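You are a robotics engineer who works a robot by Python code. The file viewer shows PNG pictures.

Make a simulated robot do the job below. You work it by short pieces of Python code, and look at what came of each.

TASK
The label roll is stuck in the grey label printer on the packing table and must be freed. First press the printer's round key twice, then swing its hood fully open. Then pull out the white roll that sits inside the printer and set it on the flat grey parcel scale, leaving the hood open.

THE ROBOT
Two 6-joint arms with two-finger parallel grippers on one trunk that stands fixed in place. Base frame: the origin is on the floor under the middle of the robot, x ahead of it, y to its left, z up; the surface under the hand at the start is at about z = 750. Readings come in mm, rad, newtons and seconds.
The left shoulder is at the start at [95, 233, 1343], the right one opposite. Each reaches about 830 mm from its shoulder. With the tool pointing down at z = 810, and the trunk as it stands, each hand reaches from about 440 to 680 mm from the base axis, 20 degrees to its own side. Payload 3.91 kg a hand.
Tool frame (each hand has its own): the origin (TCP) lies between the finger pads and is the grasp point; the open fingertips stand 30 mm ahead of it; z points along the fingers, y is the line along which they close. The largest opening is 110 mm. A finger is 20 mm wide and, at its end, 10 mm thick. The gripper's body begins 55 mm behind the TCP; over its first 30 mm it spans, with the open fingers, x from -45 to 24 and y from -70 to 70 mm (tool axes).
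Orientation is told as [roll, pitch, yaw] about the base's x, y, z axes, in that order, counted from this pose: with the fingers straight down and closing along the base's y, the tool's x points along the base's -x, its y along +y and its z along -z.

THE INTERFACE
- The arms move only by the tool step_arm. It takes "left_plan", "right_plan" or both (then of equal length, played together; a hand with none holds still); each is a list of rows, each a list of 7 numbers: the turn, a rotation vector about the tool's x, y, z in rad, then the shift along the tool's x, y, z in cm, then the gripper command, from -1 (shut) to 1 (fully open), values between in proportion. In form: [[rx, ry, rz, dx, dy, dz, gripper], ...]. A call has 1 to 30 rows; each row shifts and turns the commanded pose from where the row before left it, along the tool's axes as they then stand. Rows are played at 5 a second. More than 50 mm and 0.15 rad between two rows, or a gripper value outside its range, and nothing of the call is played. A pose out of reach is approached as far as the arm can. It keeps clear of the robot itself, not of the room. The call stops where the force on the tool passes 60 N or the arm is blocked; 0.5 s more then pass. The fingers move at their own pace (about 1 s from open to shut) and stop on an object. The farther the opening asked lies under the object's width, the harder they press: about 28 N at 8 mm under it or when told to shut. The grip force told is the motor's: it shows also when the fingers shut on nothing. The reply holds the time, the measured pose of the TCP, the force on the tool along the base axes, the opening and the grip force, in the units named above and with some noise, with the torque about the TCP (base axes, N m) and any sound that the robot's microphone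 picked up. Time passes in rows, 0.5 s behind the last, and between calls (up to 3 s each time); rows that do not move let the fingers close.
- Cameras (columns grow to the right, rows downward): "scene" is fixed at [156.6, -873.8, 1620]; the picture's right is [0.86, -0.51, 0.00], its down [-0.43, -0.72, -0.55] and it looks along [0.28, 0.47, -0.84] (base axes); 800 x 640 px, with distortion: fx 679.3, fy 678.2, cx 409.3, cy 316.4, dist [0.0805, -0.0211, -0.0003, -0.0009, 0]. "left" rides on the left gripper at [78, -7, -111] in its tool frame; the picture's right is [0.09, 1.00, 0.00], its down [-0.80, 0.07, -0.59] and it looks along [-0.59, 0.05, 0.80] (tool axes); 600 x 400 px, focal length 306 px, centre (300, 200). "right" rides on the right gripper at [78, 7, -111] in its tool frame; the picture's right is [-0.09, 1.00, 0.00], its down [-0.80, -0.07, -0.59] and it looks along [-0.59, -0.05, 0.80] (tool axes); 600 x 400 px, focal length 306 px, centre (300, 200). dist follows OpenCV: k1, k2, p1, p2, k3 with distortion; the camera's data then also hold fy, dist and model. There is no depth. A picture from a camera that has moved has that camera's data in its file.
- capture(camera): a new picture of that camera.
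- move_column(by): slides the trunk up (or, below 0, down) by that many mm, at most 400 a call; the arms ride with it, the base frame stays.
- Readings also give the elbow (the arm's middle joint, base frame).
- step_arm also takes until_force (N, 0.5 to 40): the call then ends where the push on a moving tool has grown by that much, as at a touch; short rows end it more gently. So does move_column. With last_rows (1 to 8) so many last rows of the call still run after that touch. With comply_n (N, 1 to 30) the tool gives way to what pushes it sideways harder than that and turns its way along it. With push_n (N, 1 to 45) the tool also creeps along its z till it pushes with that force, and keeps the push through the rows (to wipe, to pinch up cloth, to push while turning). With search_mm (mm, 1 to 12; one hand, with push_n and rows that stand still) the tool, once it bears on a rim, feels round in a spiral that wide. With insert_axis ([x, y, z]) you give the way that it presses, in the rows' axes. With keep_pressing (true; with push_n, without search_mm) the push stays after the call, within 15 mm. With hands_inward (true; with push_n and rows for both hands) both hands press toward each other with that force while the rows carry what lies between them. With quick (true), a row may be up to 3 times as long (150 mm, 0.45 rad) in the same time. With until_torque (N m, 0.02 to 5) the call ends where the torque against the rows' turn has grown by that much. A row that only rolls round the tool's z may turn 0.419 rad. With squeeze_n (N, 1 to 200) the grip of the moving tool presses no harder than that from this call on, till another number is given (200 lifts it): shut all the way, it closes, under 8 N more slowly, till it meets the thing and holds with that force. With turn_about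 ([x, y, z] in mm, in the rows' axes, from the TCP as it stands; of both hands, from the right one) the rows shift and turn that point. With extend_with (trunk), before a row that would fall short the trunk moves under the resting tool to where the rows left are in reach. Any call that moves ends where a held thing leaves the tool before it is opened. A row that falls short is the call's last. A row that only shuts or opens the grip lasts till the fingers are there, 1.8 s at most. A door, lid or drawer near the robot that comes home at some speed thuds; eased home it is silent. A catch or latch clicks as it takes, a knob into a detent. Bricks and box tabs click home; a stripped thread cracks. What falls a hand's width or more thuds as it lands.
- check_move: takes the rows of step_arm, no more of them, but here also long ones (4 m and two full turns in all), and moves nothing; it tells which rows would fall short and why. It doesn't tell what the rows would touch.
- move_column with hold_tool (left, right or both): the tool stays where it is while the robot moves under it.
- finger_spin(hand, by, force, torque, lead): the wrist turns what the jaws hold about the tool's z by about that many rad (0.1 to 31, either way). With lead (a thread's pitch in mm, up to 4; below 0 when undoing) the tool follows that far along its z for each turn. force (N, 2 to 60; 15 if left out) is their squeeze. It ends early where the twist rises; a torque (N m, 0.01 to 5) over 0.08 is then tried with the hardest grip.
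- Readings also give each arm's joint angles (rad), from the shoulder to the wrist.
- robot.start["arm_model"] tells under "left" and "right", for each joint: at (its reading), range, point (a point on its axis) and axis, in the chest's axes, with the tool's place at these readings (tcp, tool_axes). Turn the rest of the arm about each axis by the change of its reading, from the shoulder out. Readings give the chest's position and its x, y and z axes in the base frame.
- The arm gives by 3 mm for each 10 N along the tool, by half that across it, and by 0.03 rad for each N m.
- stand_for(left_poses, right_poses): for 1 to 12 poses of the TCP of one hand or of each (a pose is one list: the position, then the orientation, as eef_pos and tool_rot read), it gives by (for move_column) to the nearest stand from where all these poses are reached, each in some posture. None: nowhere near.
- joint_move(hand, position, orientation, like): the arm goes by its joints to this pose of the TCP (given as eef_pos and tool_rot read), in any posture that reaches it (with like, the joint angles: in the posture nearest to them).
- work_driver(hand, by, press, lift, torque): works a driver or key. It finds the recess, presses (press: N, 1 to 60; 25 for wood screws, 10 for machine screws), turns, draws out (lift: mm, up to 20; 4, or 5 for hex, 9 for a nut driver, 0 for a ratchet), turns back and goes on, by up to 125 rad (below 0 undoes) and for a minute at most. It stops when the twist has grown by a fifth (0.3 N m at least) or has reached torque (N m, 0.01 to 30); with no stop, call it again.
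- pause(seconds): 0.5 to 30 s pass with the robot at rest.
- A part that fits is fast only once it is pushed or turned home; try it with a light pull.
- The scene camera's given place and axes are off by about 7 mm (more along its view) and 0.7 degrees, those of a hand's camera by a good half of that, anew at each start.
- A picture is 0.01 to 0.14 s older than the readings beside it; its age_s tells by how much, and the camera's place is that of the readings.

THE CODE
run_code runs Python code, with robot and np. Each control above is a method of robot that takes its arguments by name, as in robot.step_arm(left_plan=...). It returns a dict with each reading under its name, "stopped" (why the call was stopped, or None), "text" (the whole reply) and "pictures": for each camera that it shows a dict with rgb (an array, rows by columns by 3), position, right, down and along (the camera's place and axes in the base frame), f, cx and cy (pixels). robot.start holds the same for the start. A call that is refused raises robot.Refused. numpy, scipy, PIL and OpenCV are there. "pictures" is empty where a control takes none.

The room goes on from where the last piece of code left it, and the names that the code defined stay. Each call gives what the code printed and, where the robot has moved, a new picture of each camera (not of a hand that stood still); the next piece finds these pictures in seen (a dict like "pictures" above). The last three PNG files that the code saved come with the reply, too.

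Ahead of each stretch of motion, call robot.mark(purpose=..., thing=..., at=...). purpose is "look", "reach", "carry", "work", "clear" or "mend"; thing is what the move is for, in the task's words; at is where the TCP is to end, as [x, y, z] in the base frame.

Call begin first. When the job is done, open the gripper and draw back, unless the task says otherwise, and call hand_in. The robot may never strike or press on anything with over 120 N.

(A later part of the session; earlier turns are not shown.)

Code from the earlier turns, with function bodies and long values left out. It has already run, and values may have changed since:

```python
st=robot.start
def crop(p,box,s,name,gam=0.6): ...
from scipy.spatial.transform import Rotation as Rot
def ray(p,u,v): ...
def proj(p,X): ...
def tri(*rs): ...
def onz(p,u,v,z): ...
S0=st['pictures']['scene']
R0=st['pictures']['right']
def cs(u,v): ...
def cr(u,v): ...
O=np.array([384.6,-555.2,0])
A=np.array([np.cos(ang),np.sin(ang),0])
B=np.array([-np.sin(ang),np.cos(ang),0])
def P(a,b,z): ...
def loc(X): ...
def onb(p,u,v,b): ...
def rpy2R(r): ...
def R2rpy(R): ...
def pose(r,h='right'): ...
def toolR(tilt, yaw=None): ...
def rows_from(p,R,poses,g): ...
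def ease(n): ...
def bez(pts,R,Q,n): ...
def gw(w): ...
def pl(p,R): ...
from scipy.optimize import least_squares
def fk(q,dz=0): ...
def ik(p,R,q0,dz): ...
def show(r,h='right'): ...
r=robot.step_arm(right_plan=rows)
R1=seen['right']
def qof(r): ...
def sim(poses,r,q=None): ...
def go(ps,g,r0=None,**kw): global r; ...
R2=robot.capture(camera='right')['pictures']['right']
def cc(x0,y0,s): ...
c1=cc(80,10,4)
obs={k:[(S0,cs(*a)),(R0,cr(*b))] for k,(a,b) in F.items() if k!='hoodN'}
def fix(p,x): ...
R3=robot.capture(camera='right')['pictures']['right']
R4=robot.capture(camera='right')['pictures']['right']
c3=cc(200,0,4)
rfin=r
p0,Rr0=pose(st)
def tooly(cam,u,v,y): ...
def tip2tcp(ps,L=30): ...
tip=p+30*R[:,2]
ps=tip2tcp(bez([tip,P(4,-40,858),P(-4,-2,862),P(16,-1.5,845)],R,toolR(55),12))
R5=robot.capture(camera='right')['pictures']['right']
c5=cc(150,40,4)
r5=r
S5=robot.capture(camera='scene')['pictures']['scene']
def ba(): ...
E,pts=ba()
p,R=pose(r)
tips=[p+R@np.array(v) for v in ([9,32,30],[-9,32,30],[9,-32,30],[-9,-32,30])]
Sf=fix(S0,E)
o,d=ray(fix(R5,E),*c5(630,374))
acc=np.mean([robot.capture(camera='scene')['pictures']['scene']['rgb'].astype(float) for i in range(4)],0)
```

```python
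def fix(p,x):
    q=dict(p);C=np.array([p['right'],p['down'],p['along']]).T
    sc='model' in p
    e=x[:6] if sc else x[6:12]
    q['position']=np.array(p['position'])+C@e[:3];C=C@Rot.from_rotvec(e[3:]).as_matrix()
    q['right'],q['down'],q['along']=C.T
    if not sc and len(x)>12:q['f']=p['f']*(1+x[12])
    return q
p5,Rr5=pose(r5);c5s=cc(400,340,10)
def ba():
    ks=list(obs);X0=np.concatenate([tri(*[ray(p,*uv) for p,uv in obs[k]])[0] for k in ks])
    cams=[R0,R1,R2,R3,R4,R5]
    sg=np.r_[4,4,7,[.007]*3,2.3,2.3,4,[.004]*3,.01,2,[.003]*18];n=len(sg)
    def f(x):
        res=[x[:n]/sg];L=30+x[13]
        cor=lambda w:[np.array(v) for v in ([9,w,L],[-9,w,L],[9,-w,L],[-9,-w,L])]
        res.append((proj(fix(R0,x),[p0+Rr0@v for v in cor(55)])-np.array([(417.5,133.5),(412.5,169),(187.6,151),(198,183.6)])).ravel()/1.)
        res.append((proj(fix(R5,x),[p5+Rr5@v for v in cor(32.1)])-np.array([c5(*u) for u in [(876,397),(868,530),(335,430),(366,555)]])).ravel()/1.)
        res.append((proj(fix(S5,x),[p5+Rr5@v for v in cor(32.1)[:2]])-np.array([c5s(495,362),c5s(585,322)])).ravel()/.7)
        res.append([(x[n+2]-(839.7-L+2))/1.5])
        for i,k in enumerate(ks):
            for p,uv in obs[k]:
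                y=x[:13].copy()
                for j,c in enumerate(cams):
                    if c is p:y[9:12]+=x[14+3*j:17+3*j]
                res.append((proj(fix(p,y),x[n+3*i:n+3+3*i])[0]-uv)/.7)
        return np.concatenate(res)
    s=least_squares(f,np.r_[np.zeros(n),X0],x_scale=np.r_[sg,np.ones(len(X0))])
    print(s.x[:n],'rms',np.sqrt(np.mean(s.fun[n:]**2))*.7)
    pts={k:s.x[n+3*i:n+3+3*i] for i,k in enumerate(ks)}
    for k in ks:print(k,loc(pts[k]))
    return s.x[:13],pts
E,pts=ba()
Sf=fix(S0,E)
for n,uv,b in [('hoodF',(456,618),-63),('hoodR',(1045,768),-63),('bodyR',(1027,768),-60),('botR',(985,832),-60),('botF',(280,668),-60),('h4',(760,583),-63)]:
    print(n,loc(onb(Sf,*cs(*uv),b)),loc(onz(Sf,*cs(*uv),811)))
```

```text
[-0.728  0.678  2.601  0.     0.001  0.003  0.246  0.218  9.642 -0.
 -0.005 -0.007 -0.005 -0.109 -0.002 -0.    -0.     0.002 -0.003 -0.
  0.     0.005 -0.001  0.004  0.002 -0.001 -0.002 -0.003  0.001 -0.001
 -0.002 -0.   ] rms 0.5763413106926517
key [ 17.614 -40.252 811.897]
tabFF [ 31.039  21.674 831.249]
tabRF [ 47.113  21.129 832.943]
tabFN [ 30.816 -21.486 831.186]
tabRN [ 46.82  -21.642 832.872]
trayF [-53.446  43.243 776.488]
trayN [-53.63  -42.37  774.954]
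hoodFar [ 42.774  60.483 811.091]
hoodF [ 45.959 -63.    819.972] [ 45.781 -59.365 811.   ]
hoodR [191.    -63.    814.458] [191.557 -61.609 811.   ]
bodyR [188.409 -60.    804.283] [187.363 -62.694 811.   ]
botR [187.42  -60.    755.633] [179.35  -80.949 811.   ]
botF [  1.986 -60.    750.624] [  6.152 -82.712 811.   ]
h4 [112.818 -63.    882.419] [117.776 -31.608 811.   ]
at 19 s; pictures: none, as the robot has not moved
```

```python
p,R=pose(r);tip=p+30*R[:,2]
ps=tip2tcp(bez([tip,P(39.5,0,827.5)],R,toolR(55),6))
robot.mark(purpose='reach',thing="printer's hood (its tab)",at=[float(x) for x in ps[-1][0]])
go(ps,gw(64),until_force=4)
p,R=pose(r);print('tip',loc(p+30*R[:,2]))
if r['stopped'] is None:
    r=robot.step_arm(right_plan=[[0,0,0,0,0,0,-1]],squeeze_n=20);show(r)
    p,R=pose(r);print('tip',loc(p+30*R[:,2]))
R6=robot.capture(camera='right')['pictures']['right']
crop(R6,(150,40,450,260),4,'a.png')
def avg(cam,n=4):return np.mean([robot.capture(camera=cam)['pictures'][cam]['rgb'].astype(float) for i in range(n)],0)
crop(avg('scene'),(400,340,500,450),8,'b.png',.6)
```

```text
t 20.3 stop None loc [ 14.212  -0.262 843.9  ] rpy [0.002, -0.96, -0.781] F [-0.5, -0.1, 0.4] T [0.0, 0.0, 0.03] w 64.2 g 0.1 q [-0.358, 0.949, 0.0, 2.018, -0.037, -1.103, 1.321]
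   > right joints allow a turn about the tool's z of: [1.571, -4.189]
tip [ 38.788  -0.179 826.694]
t 21.9 stop None loc [ 14.853   1.08  846.   ] rpy [0.007, -0.959, -0.786] F [1.8, 4.1, 0.5] T [-0.02, 0.14, -0.05] w 43.8 g 16.6 q [-0.356, 0.949, 0.0, 2.018, -0.033, -1.105, 1.323]
   > right joints allow a turn about the tool's z of: [1.571, -4.189]
tip [ 39.412   1.189 828.77 ]
at 22 s; pictures: scene, right, a.png, b.png
```

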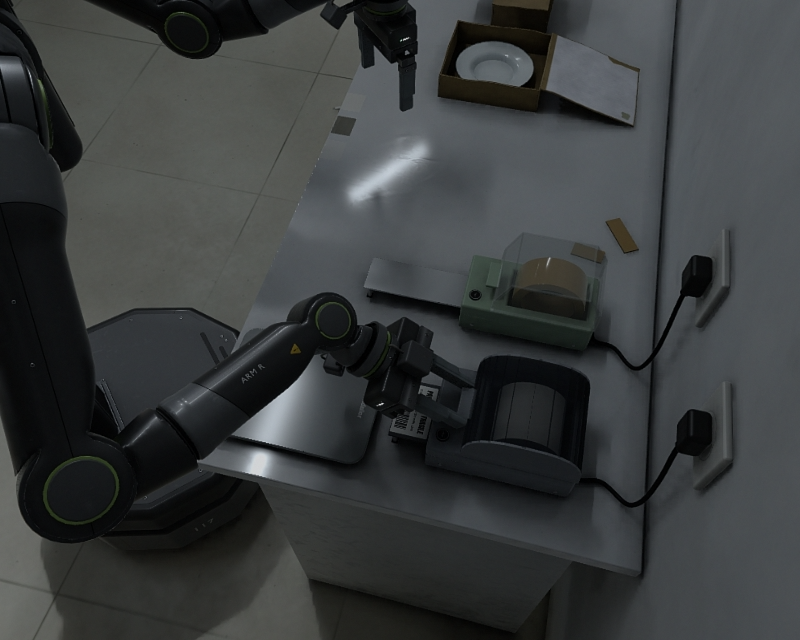

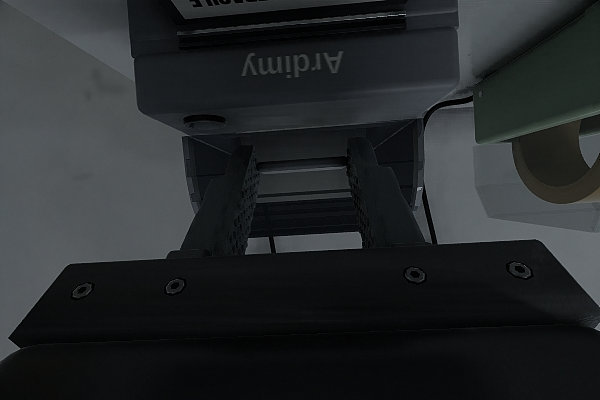

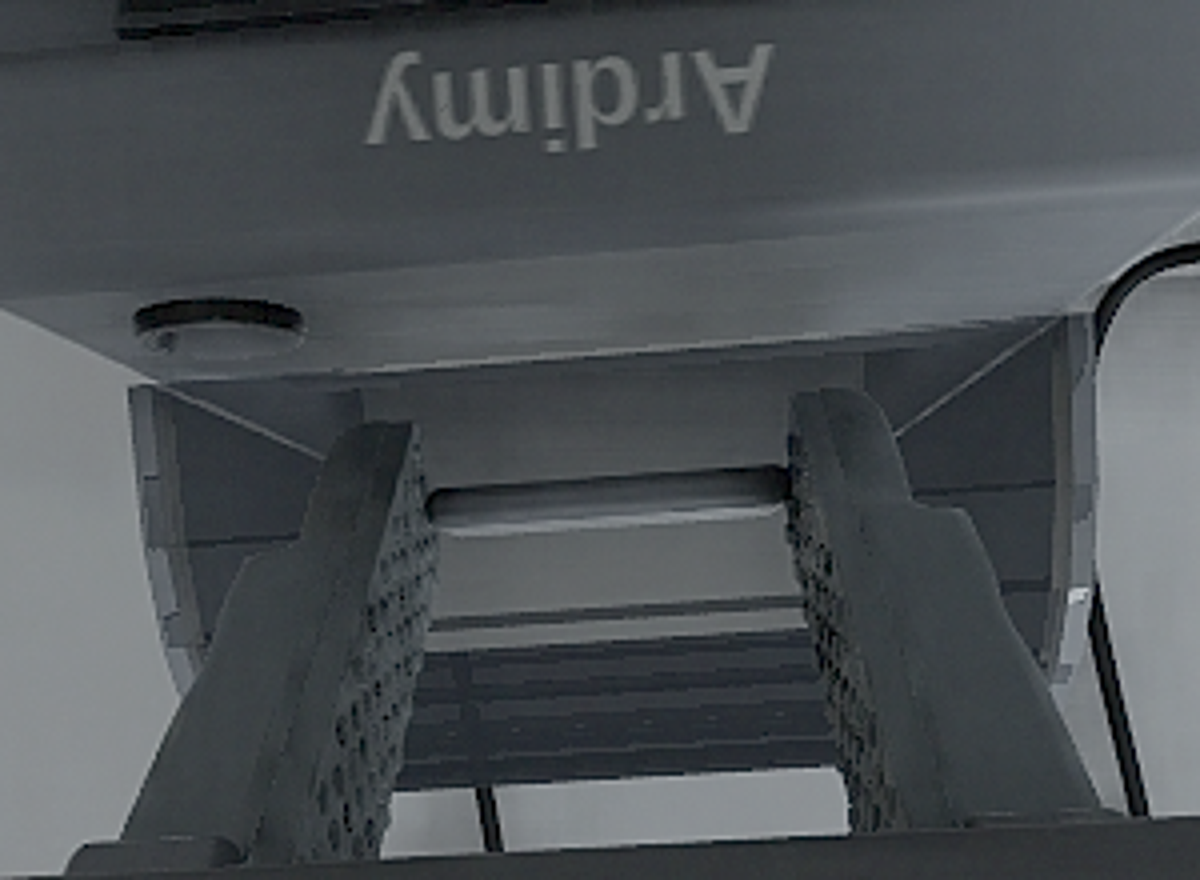

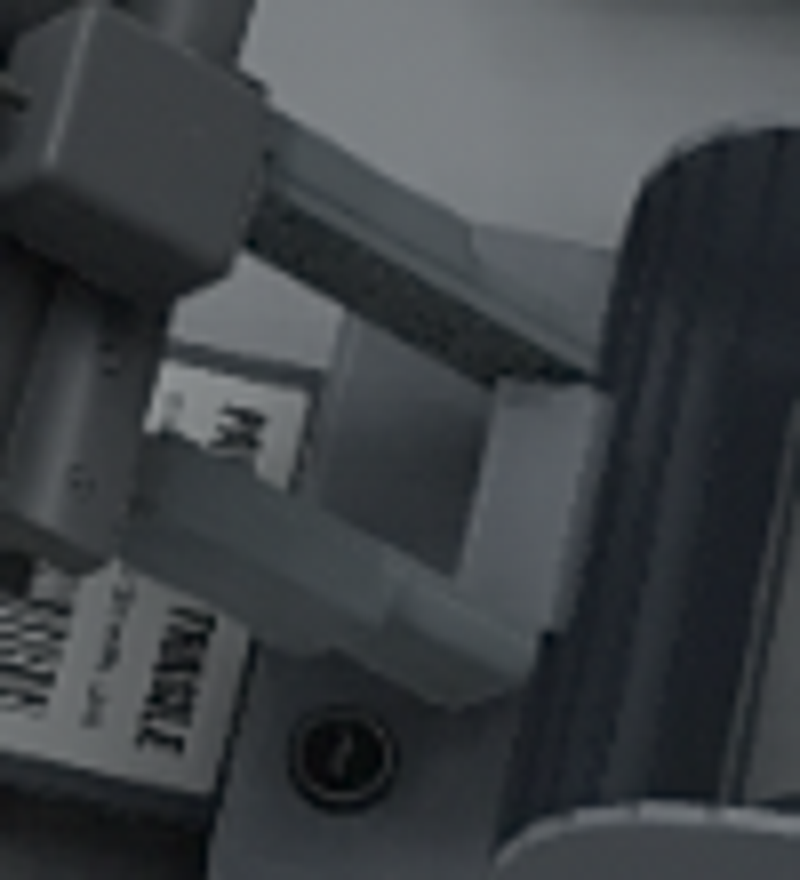

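```python
p,R=pose(r)
piv_t=toolR(55).T@(P(36,1,830)-P(14.7,1,845))
print('pivot in tool',piv_t)
H=np.array([189.,810.]);V=np.array([36,830.])
def tilt_of(phi):return 55-33*min(phi,110)/105
def arc(phi,H=H,b=1.3):
    c,s=np.cos(np.radians(phi)),np.sin(np.radians(phi));v=V-H
    w=H+np.array([c*v[0]+s*v[1],-s*v[0]+c*v[1]])
    Q=toolR(tilt_of(phi));return P(w[0],b,w[1])-Q@piv_t,Q
sim([arc(f) for f in range(0,121,10)],r)
robot.mark(purpose='work',thing="printer's hood",at=[float(x) for x in arc(105)[0]])
ps=[arc(f) for f in [.6,1.5,*np.linspace(3,24,13)]]
cmd=(P(14.9,0,844.7),toolR(55))
go(ps,-1,r0=cmd,until_force=14)
def rep(r):
    p,R=pose(r);w=loc(p+R@piv_t);v=w[[0,2]]-H;Fo=np.array(r['right_contact_force']);f=np.array([Fo@A,Fo[2]]);n=v/np.linalg.norm(v)
    print('pivot',w,'rad',np.linalg.norm(v),'phi',np.degrees(np.arctan2((V-H)[1],(V-H)[0])-np.arctan2(v[1],v[0])),'F rad',f@n,'F tan',f@[n[1],-n[0]],'F b',Fo@B)
rep(r)
```

```text
pivot in tool [ 0.07  -0.    26.052]
[ 15.   1. 845.] [-0.342  0.93   2.004 -0.037 -1.106  1.302] 0.0
[ 21.   1. 872.] [-0.331  1.07   2.042  0.124 -1.163  1.339] 0.0
[ 33.   1. 898.] [-0.313  1.214  2.046  0.294 -1.179  1.376] 0.0
[ 48.   1. 922.] [-0.285  1.343  2.014  0.467 -1.16   1.382] 0.0
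[ 67.   1. 943.] [-0.235  1.428  1.949  0.635 -1.139  1.326] 0.0
[ 90.   1. 960.] [-0.147  1.448  1.855  0.781 -1.155  1.199] 0.0
[115.   1. 974.] [-0.02   1.411  1.735  0.878 -1.221  1.033] 0.0
[141.   1. 983.] [ 0.129  1.342  1.59   0.917 -1.313  0.861] 0.0
[169.   1. 987.] [ 0.285  1.265  1.42   0.903 -1.398  0.697] 0.0
[197.   1. 986.] [ 0.444  1.189  1.221  0.851 -1.457  0.537] 0.0
[225.   1. 981.] [ 0.611  1.118  0.982  0.77  -1.475  0.376] 0.0
[251.   1. 971.] [ 0.813  1.054  0.659  0.656 -1.43   0.202] 0.0
[274.   1. 957.] [ 1.119  1.002  0.122  0.491 -1.181 -0.006] 0.3
t 25.3 stop None loc [ 37.198   1.143 908.8  ] rpy [-0.002, -0.824, -0.785] F [-3.4, -1.6, 0.8] T [0.12, 0.09, 0.03] w 43.8 g 17.1 q [-0.314, 1.292, 0.0, 2.054, 0.37, -1.182, 1.408]
   > right joints allow a turn about the tool's z of: [1.571, -4.363]
pivot [ 56.269   1.032 891.052] rad 155.52188185244734 phi 23.962760905973454 F rad 1.5137301643017251 F tan 0.013008842629228228 F b -3.531069492334655
at 25 s; pictures: scene, right
```

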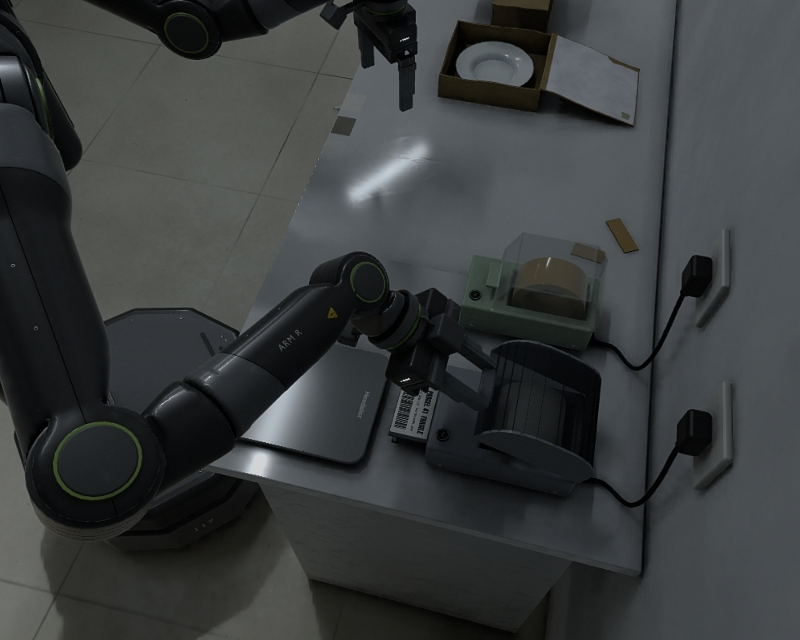

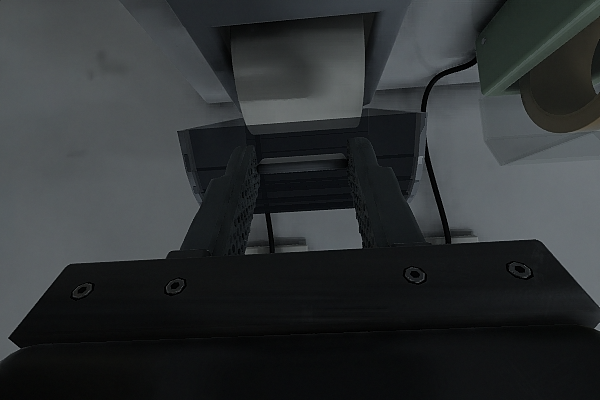

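```python
R7=seen['right']
cmd=ps[-1]
ps=[arc(24+58*s,b=.6) for s in ease(14)]
go(ps,-1,r0=cmd);rep(r)
```

```text
t 28.6 stop None loc [174.799   0.38  990.8  ] rpy [-0.001, -0.509, -0.784] F [-2.6, -0.1, 3.6] T [0.03, 0.11, -0.05] w 43.8 g 17.5 q [0.302, 1.272, 0.0, 1.407, 0.913, -1.415, 0.684]
   > right joints allow a turn about the tool's z of: [2.269, -3.665]
pivot [187.433   0.327 968.017] rad 158.02453607520172 phi 81.9843934508037 F rad 3.6174192359373607 F tan -1.7386334176566896 F b -1.903006019558998
at 29 s; pictures: scene, right
```

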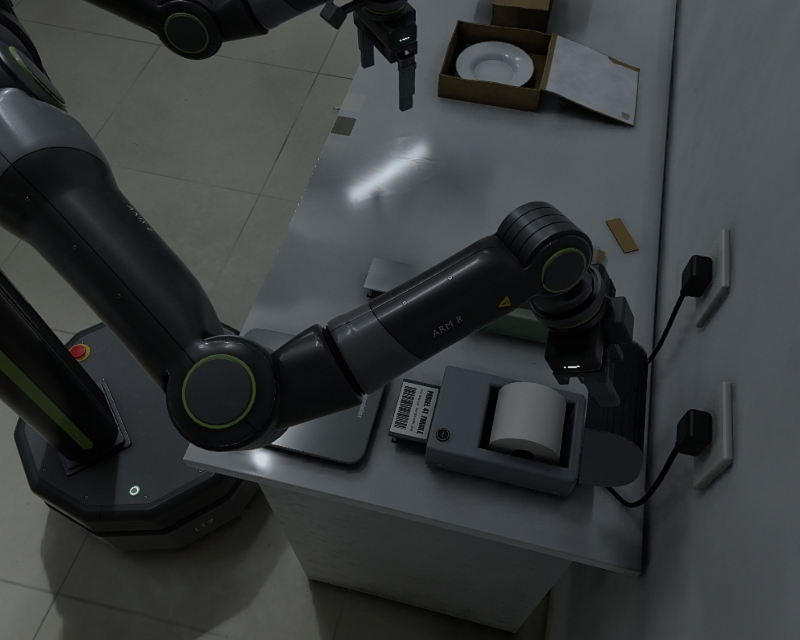

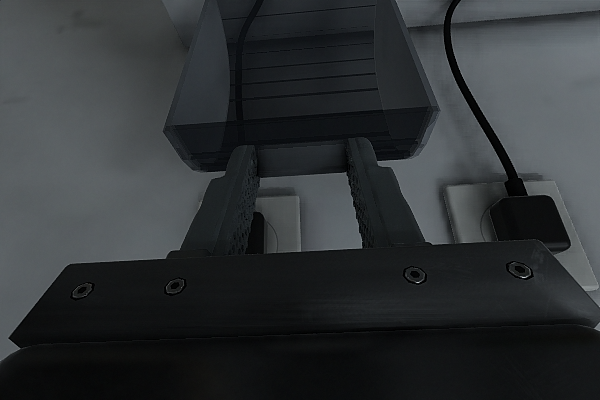

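```python
R8=seen['right'];S8=seen['scene']
def ona(p,u,v,a):
    o,d=ray(p,u,v);return o+d*(a-(o-O)@A)/(d@A)
print('wall',loc(onz(Sf,641,571,750)),loc(onz(Sf,676,0,750)))
for uv in [(731,382),(733,459),(698,490),(724,383)]:print('plate',uv,loc(ona(Sf,*uv,288)))
for uv in [(690,409),(711,412),(711,440),(698,455),(677,450),(679,425),(690,437)]:print('plug',uv,loc(ona(Sf,*uv,280)),loc(ona(Sf,*uv,258)))
Rf=fix(R8,E)
for uv in [(299,195),(446,185),(555,181),(598,288)]:print('plateR',uv,loc(ona(Rf,*uv,280)))
for uv in [(262,213),(505,197),(555,196),(571,246)]:print('plugR',uv,loc(ona(Rf,*uv,258)))
crop(avg('scene'),(470,320,750,530),4,'a.png',.6)
crop(avg('right'),(130,0,600,300),2,'b.png',.6)
```

```text
wall [ 284.727 -126.995  750.   ] [ 277.1   1071.677  750.   ]
plate (731, 382) [ 288.      -8.835 1022.655]
plate (733, 459) [ 288.     -90.221 1024.708]
plate (698, 490) [288.    -88.504 935.561]
plate (724, 383) [ 288.      -0.7   1005.351]
plug (690, 409) [280.      3.827 931.614] [ 258.     -35.485 1000.764]
plug (711, 412) [280.    -29.725 993.715] [ 258.     -65.654 1056.603]
plug (711, 440) [280.    -60.275 993.968] [ 258.     -93.125 1056.831]
plug (698, 455) [280.    -61.626 958.625] [ 258.     -94.339 1025.051]
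plug (677, 450) [280.    -28.257 891.29 ] [258.    -64.334 964.505]
plug (679, 425) [280.      0.824 895.632] [258.    -38.185 968.409]
plug (690, 437) [280.    -30.743 933.596] [ 258.     -66.57  1002.545]
plateR (299, 195) [280.     -8.667 940.367]
plateR (446, 185) [280.    106.707 939.887]
plateR (555, 181) [280.    187.122 942.424]
plateR (598, 288) [ 280.     185.493 1021.52 ]
plugR (262, 213) [258.    -33.975 963.078]
plugR (505, 197) [258.    133.221 962.225]
plugR (555, 196) [258.    165.149 963.723]
plugR (571, 246) [258.    162.316 998.089]
at 29 s; pictures: a.png, b.png
```

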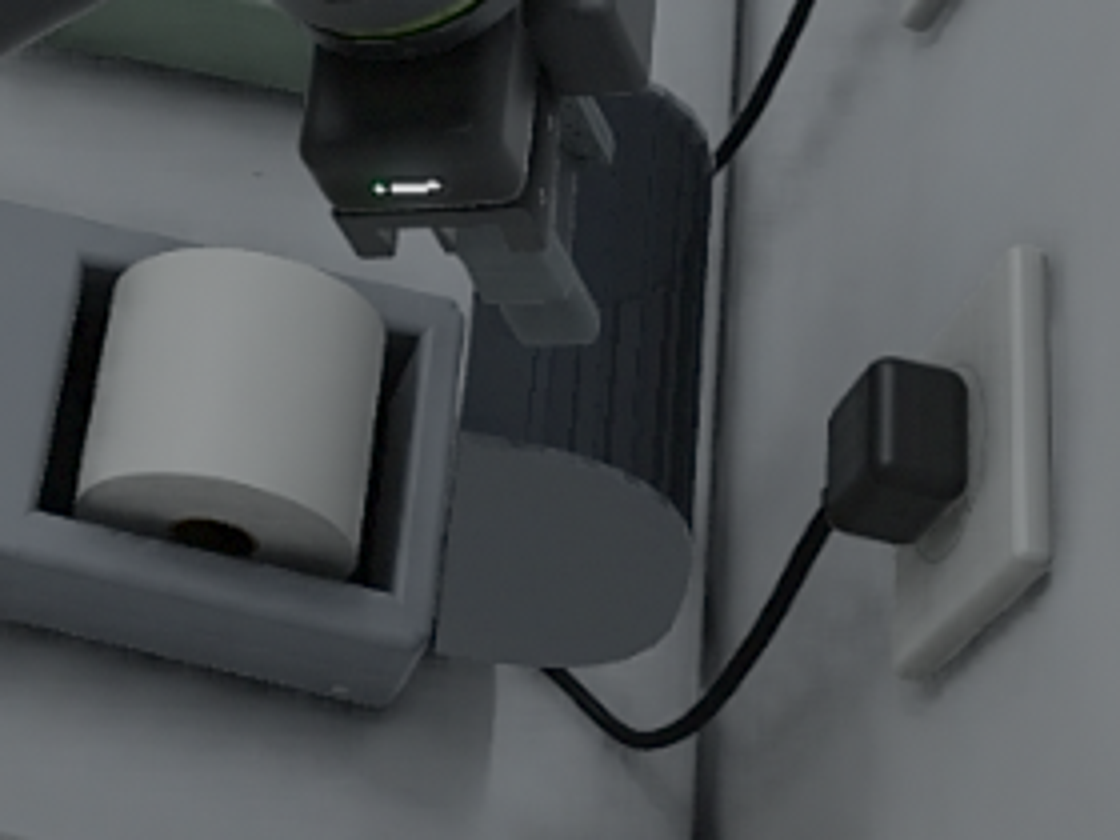

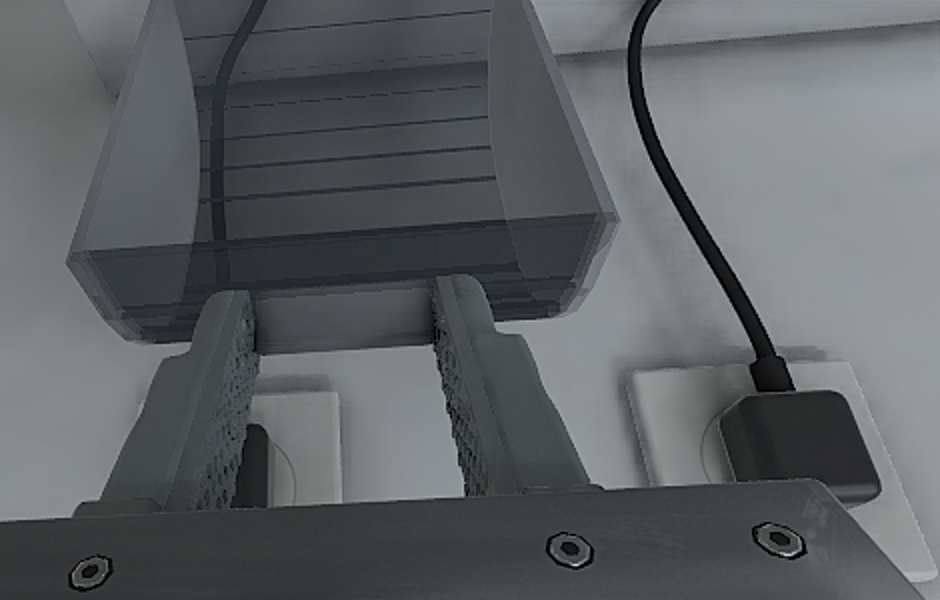

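```python
cmd=ps[-1]
H2=np.array([189.,810.]);V=H+(V-H)*(156.8/np.linalg.norm(V-H))
phis=[*np.linspace(83.3,92,8),*np.linspace(92.7,107.5,22)]
ps=[arc(f,b=.3) for f in phis]
go(ps,-1,r0=cmd,until_force=3.5);rep(r)
crop(avg('scene'),(470,320,750,530),4,'a.png',.6)
crop(avg('right'),(130,0,600,300),2,'b.png',.6)
```

```text
t 31.8 stop stopped in row 13 (right hand): the force on the tool changed by as much as was asked; the commanded pose now lies on the row's line, as far along as the tool got loc [210.793   0.891 988.1  ] rpy [-0.001, -0.437, -0.782] F [0.6, -0.5, 1.7] T [-0.01, 0.01, -0.06] w 43.8 g 17.1 q [0.51, 1.178, 0.0, 1.141, 0.84, -1.485, 0.476]
   > right joints allow a turn about the tool's z of: [2.443, -3.316]
   > stopped in row 13 (right hand): the force on the tool changed by as much as was asked; the commanded pose now lies on the row's line, as far along as the tool got
pivot [221.755   0.863 964.467] rad 157.9016454031187 phi 94.5249259737709 F rad 1.8244216290556725 F tan 0.40848791654325967 F b 0.06799515770989628
at 32 s; pictures: scene, right, a.png, b.png
```

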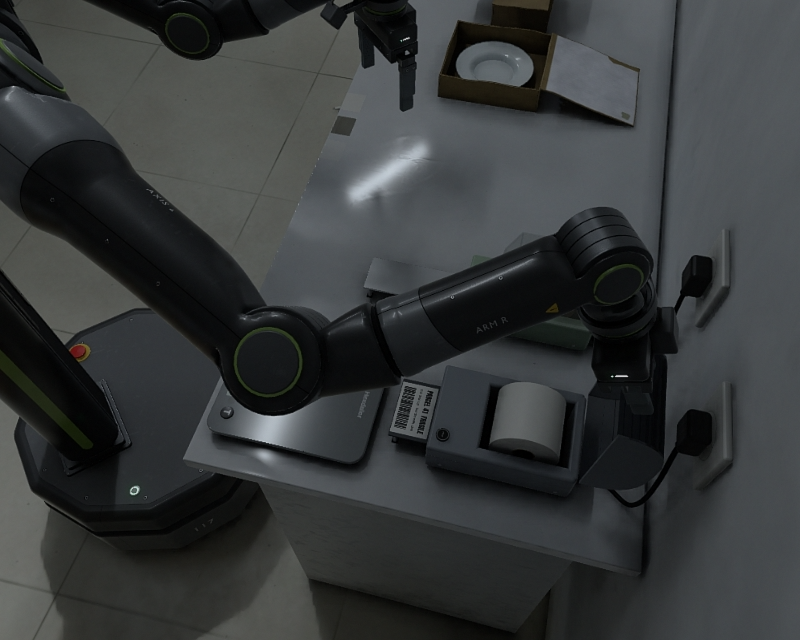

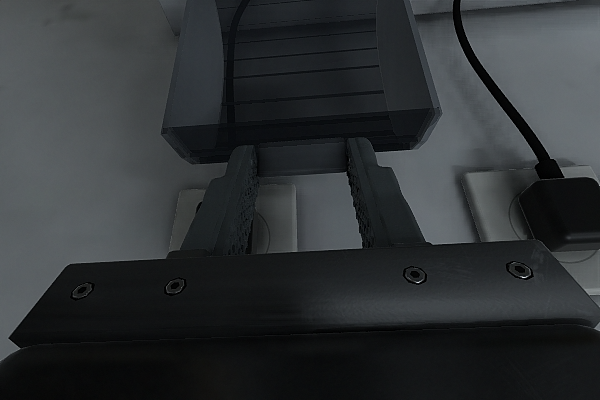

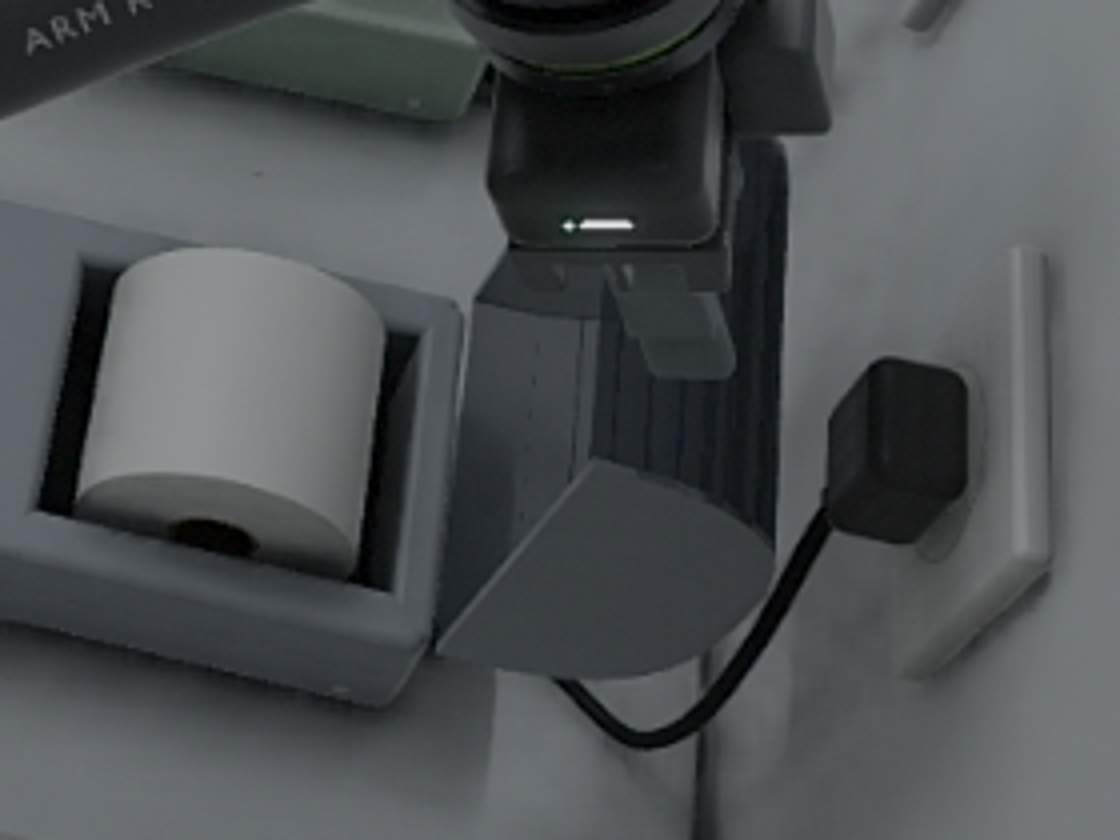

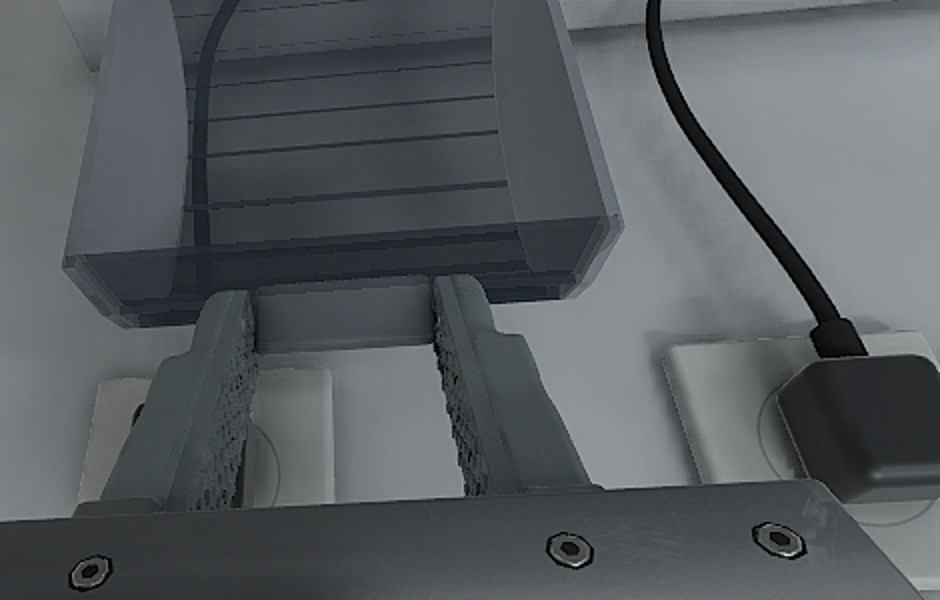

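```python
V=H+(V-H)*(157.8/np.linalg.norm(V-H))
cmd=arc(94.5,b=.5)
ps=[arc(f,b=.5) for f in np.linspace(95,106,23)]
go(ps,-1,r0=cmd,until_force=5);rep(r)
crop(avg('scene'),(470,320,750,530),4,'a.png',.6)
```

```text
t 35.3 stop stopped in row 15 (right hand): the force on the tool changed by as much as was asked; the commanded pose now lies on the row's line, as far along as the tool got loc [226.699  -0.226 983.9  ] rpy [0.001, -0.397, -0.78] F [1.9, 0.9, 3.3] T [0.05, -0.03, -0.03] w 43.8 g 16.4 q [0.62, 1.133, 0.0, 0.984, 0.785, -1.496, 0.37]
   > right joints allow a turn about the tool's z of: [2.618, -3.316]
   > stopped in row 15 (right hand): the force on the tool changed by as much as was asked; the commanded pose now lies on the row's line, as far along as the tool got
pivot [236.707  -0.181 959.847] rad 157.25853913804323 phi 100.21260040464526 F rad 3.3610912794753065 F tan -0.3207504434072825 F b 1.9774186618136986
at 35 s; pictures: scene, right, a.png
```

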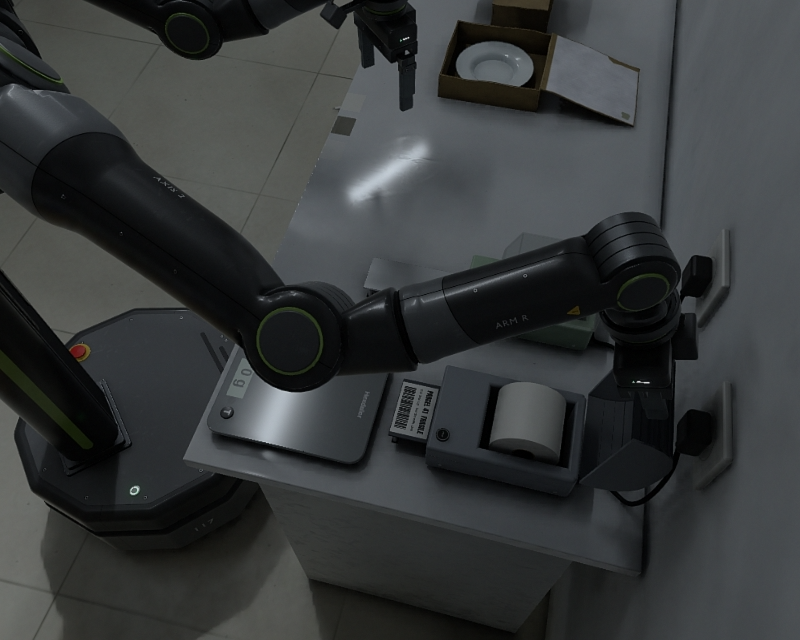

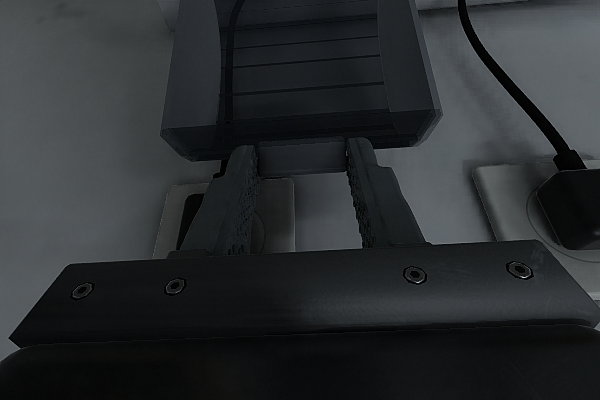

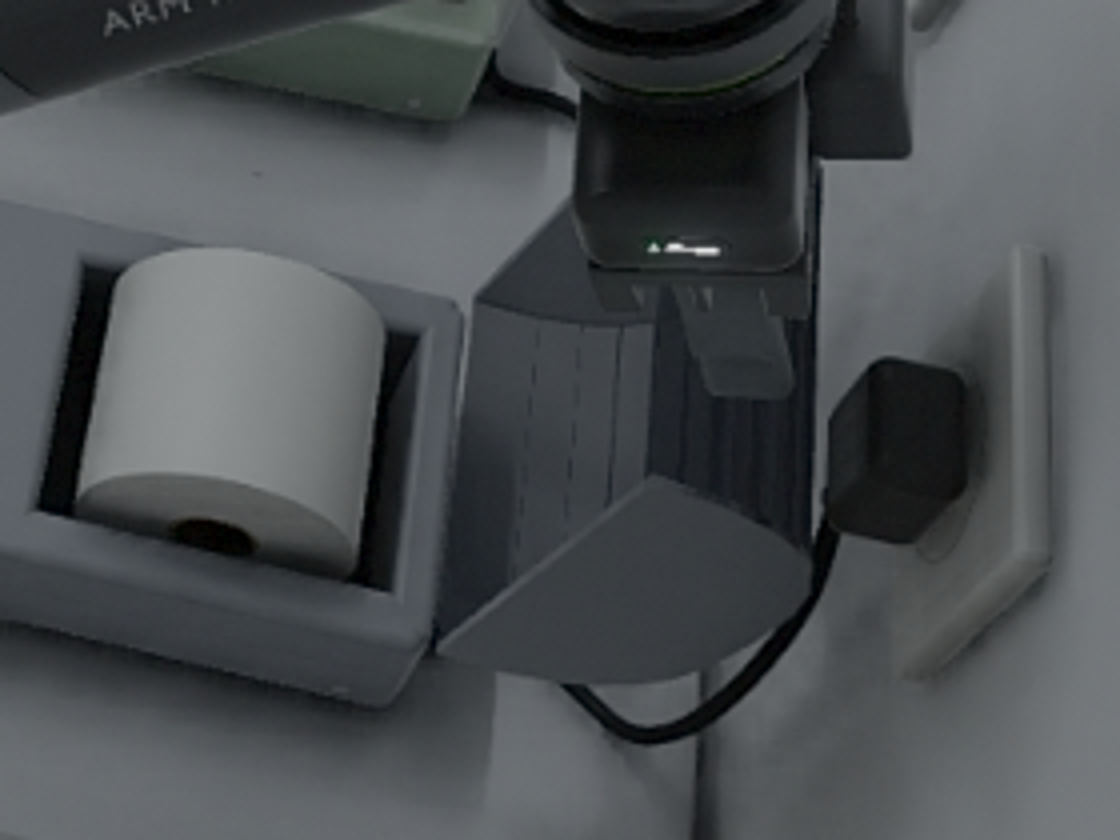

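```python
Sa=avg('scene')
cmd=arc(100.2,b=.3)
ps=[arc(f,b=.3) for f in np.linspace(100.6,106,14)]
go(ps,-1,r0=cmd,until_force=8);rep(r)
Sb=avg('scene')
crop(Sb,(470,320,750,530),4,'a.png',.6)
```

```text
t 37.2 stop stopped in row 7 (right hand): the force on the tool changed by as much as was asked; the commanded pose now lies on the row's line, as far along as the tool got loc [228.113  -0.231 985.2  ] rpy [0.002, -0.386, -0.779] F [-2.9, 4.6, 3.2] T [-0.01, 0.01, -0.02] w 43.8 g 16.5 q [0.644, 1.124, 0.0, 0.948, 0.773, -1.501, 0.347]
   > right joints allow a turn about the tool's z of: [2.618, -3.316]
   > stopped in row 7 (right hand): the force on the tool changed by as much as was asked; the commanded pose now lies on the row's line, as far along as the tool got
pivot [237.856  -0.15  961.039] rad 158.74402462900488 phi 100.47727659903745 F rad 1.4137998148951725 F tan -6.026718797373312 F b 1.2205861791735717
at 37 s; pictures: scene, a.png
```

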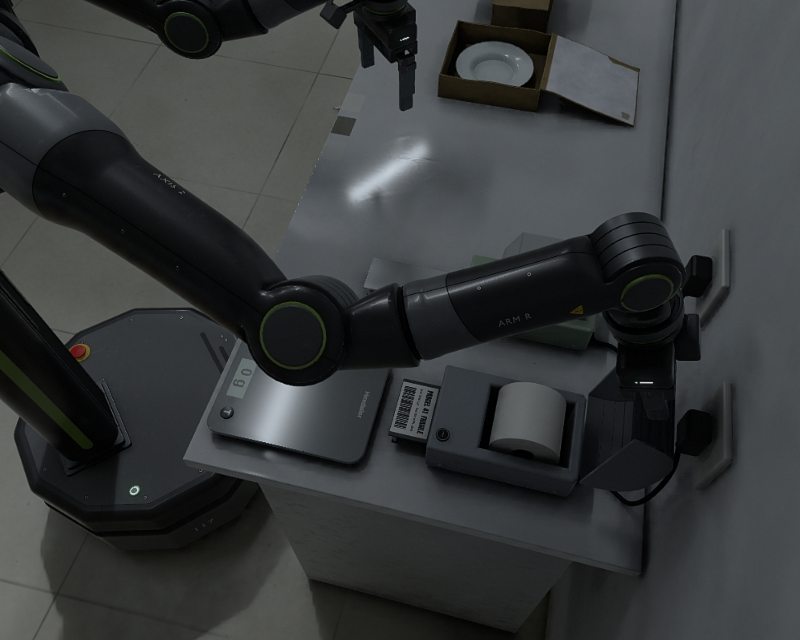

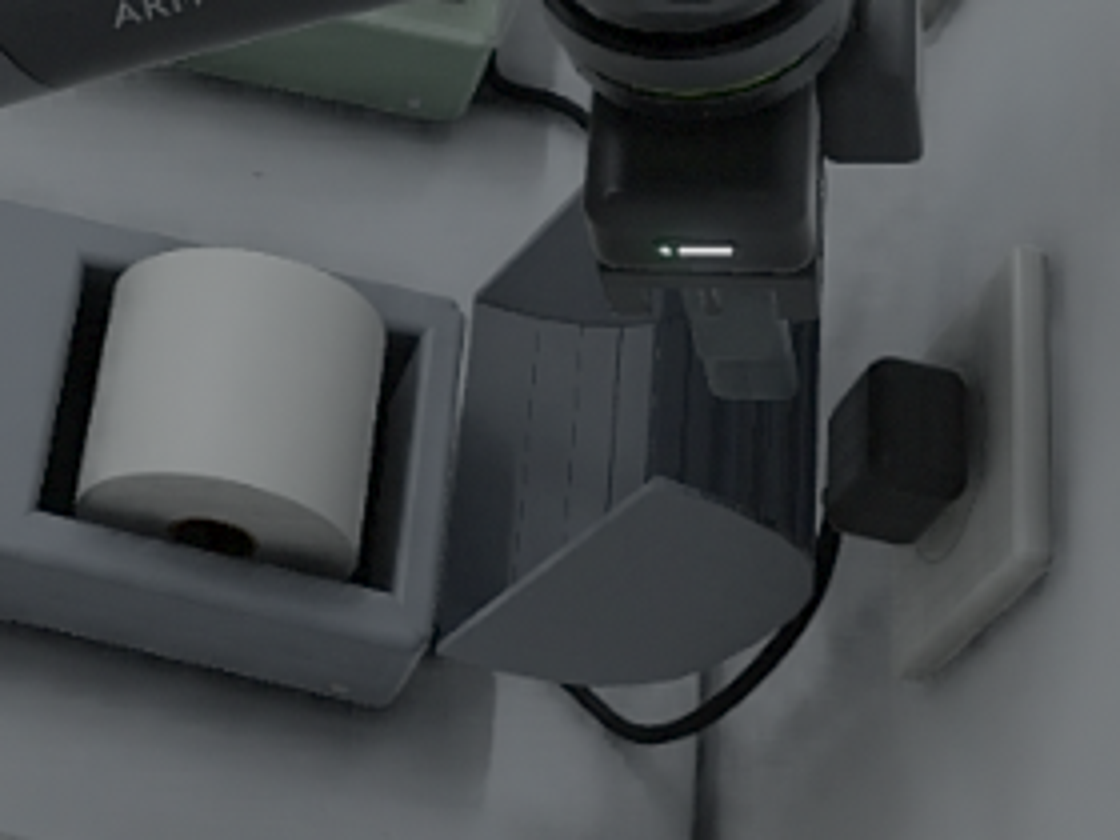

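```python
c9=cc(470,320,4)
for uv in [(83,258),(420,335),(392,592),(35,510)]:print('pocket',loc(onz(Sf,*c9(*uv),809)))
crop(Sb,(475,370,585,475),10,'a.png',.6)
crop(R7,(180,0,420,160),5,'b.png',.55)
for uv in [(243,327),(392,355),(362,466),(205,428),(227,412),(243,378),(258,361),(242,398)]:print('scale',uv,loc(onz(Sf,*uv,775)))
print('logo H',loc(tri(ray(Sf,*cc(180,300,5)(937,465)),ray(fix(R0,E),*cr(975,58)),ray(fix(R1,E),*c1(953,48)))[0]))
```

```text
pocket [ 64.416  45.924 809.   ]
pocket [175.625  45.013 809.   ]
pocket [176.837 -44.447 809.   ]
pocket [ 65.546 -45.28  809.   ]
scale (243, 327) [-302.505   69.199  775.   ]
scale (392, 355) [-79.816  75.982 775.   ]
scale (362, 466) [-75.049 -92.597 775.   ]
scale (205, 428) [-291.609  -91.288  775.   ]
scale (227, 412) [-272.588  -62.862  775.   ]
scale (243, 378) [-271.22    -9.428  775.   ]
scale (258, 361) [-260.947   20.974  775.   ]
scale (242, 398) [-261.003  -38.584  775.   ]
logo H [-99.224  13.706 767.497]
at 37 s; pictures: a.png, b.png
```

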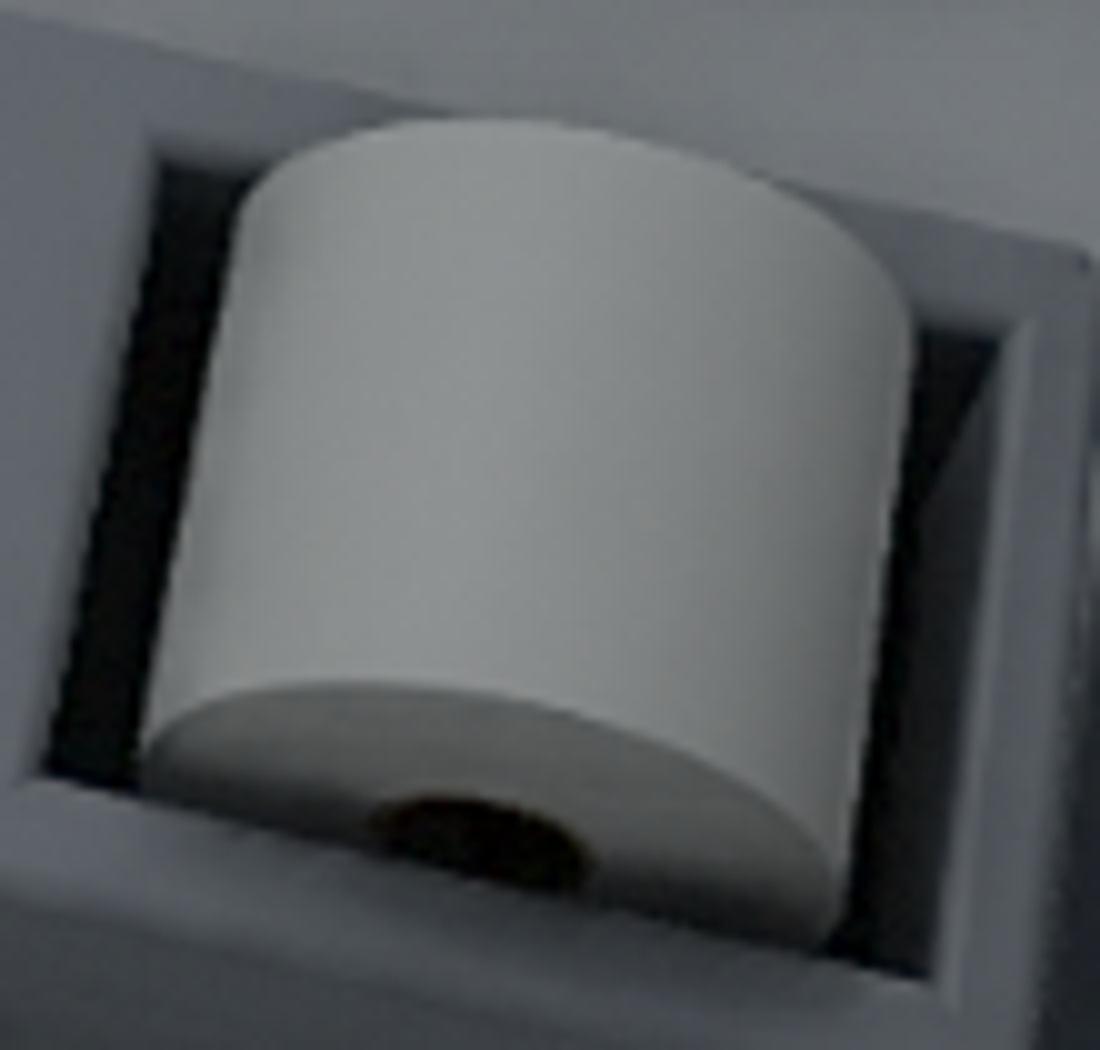

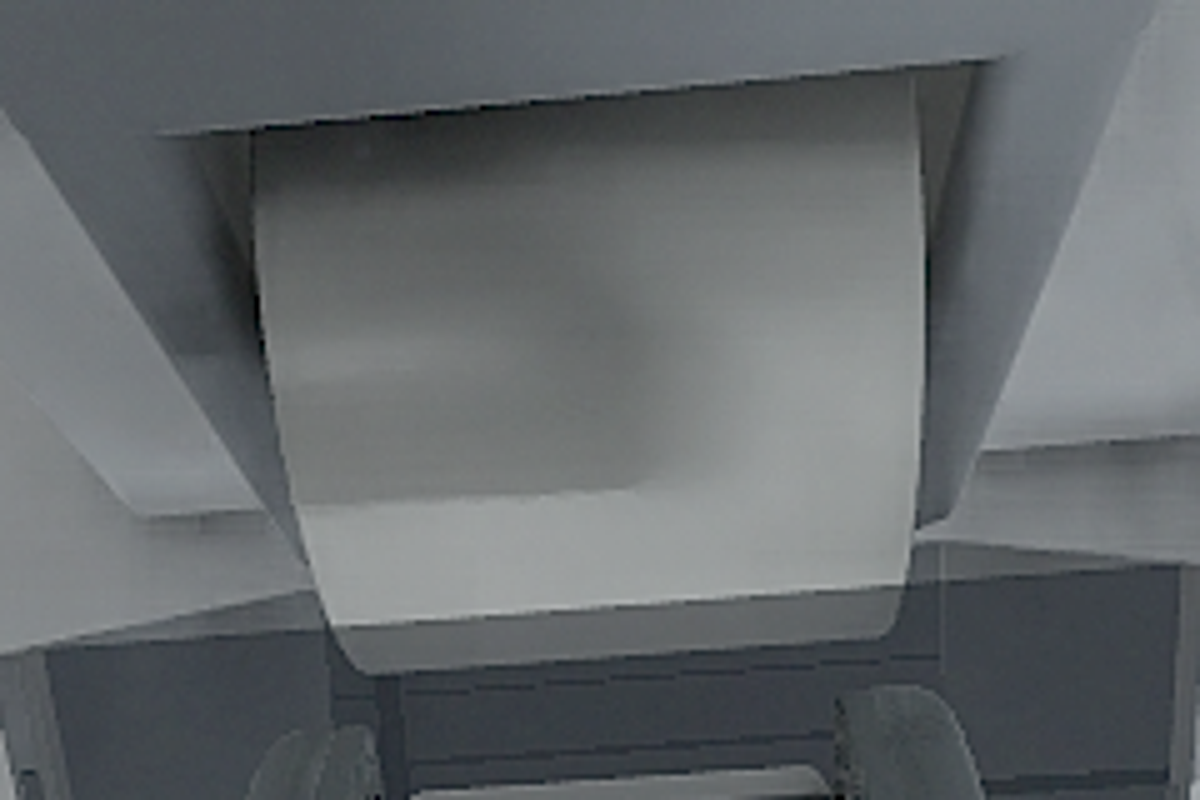

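```python
ca=cc(475,370,10);cb=cc(180,0,5);R7f=fix(R7,E)
near=[(Sf,ca(*u)) for u in [(142,765),(175,725),(250,692),(350,680),(500,695),(650,745),(780,820),(840,900)]]+[(R7f,cb(*u)) for u in [(252,140),(258,300),(278,440),(310,570),(345,652)]]
far=[(Sf,ca(*u)) for u in [(240,205),(290,157),(380,124),(500,117),(650,143),(800,200),(880,260),(915,325)]]+[(R7f,cb(*u)) for u in [(914,80),(925,280),(922,440),(908,570),(893,628)]]
def f(x):
    a,z,rad,b0,b1=x
    return [np.linalg.norm(loc(onb(c,*uv,b))[[0,2]]-[a,z])-rad if c is Sf else .25*(np.linalg.norm(loc(onb(c,*uv,b))[[0,2]]-[a,z])-rad) for L,b in ((near,b0),(far,b1)) for c,uv in L]
s=least_squares(f,[120,812,45,-38,38]);print(s.x,s.fun)
for u in [(370,828),(597,870),(470,795)]:print(loc(onb(Sf,*ca(*u),s.x[3])))
```

```text
[121.058 804.848  43.551 -38.469  40.819] [-0.508 -1.06  -0.35   0.615  0.907 -0.863 -1.049  0.452 -0.814 -0.414
 -0.121  0.018  0.157  1.085  0.293  0.467  0.353 -0.584 -0.095  0.219
  0.493 -0.39  -0.218 -0.043 -0.009  0.338]
[107.451 -38.469 800.952]
[135.595 -38.469 804.522]
[117.786 -38.469 818.133]
at 37 s; pictures: none, as the robot has not moved
```

```python
p,R=pose(r)
robot.mark(purpose='clear',thing="printer's hood",at=[float(x) for x in p])
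r=robot.step_arm(right_plan=[[0,0,0,0,0,0,gw(60)]]);show(r)
p,R=pose(r);tip=p+30*R[:,2]
pst=bez([tip,P(228,0,1005),P(121,1,1010),P(119,1,930),P(121,1,900),P(121,1,814)],R,toolR(0),18)
for q,Q in pst:print(loc(q).round(),end=' ')
print()
ps=tip2tcp(pst);sim(ps,r)
print(robot.check_move(right_plan=rows_from(p,R,ps,1))['text'])
crop(avg('scene'),(470,320,750,530),4,'a.png',.6)
```

```text
t 39.3 stop None loc [227.689  -0.229 985.4  ] rpy [0.002, -0.384, -0.781] F [-0.4, -0.3, 1.2] T [0.02, 0.02, -0.03] w 59.6 g 0.0 q [0.639, 1.127, 0.0, 0.958, 0.778, -1.508, 0.354]
   > right joints allow a turn about the tool's z of: [2.618, -3.316]
[238.  -0. 960.] [236.  -0. 965.] [230.  -0. 973.] [220.   0. 980.] [206.   0. 985.] [189.   0. 987.] [171.   1. 983.] [154.   1. 973.] [141.   1. 959.] [131.   1. 942.] [125.   1. 922.] [122.   1. 901.] [121.   1. 881.] [121.   1. 861.] [121.   1. 843.] [121.   1. 828.] [121.   1. 818.] [121.   1. 814.] 
[227.  -0. 988.] [ 0.661  1.117  0.927  0.763 -1.508  0.337] 0.0
[225.  -0. 993.] [ 0.668  1.123  0.932  0.768 -1.53   0.338] 0.0
[ 220.   -0. 1001.] [ 0.668  1.135  0.954  0.782 -1.564  0.348] 0.0
[ 211.   -0. 1008.] [ 0.654  1.153  0.998  0.811 -1.608  0.372] 0.0
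[ 197.    0. 1014.] [ 0.621  1.177  1.062  0.856 -1.653  0.413] 0.0
[ 180.    0. 1015.] [ 0.572  1.203  1.137  0.914 -1.689  0.464] 0.0
[ 163.    0. 1012.] [ 0.516  1.227  1.209  0.974 -1.711  0.518] 0.0
[ 148.    1. 1003.] [ 0.46   1.242  1.266  1.026 -1.719  0.564] 0.0
[135.   1. 989.] [ 0.413  1.243  1.301  1.06  -1.718  0.594] 0.0
[126.   1. 971.] [ 0.381  1.228  1.311  1.072 -1.715  0.605] 0.0
[122.   1. 952.] [ 0.363  1.201  1.298  1.065 -1.711  0.597] 0.0
[119.   1. 931.] [ 0.358  1.166  1.266  1.045 -1.706  0.576] 0.0
[119.   1. 911.] [ 0.362  1.128  1.222  1.019 -1.699  0.547] 0.0
[119.   1. 891.] [ 0.369  1.091  1.172  0.991 -1.689  0.514] 0.0
[120.   1. 873.] [ 0.379  1.058  1.122  0.964 -1.676  0.483] 0.0
[121.   1. 858.] [ 0.388  1.031  1.077  0.941 -1.662  0.456] 0.0
[121.   1. 848.] [ 0.395  1.013  1.045  0.926 -1.651  0.437] 0.0
[121.   1. 844.] [ 0.397  1.007  1.033  0.92  -1.647  0.43 ] 0.0
every row is in reach
at 39 s; pictures: scene, right, a.png
```

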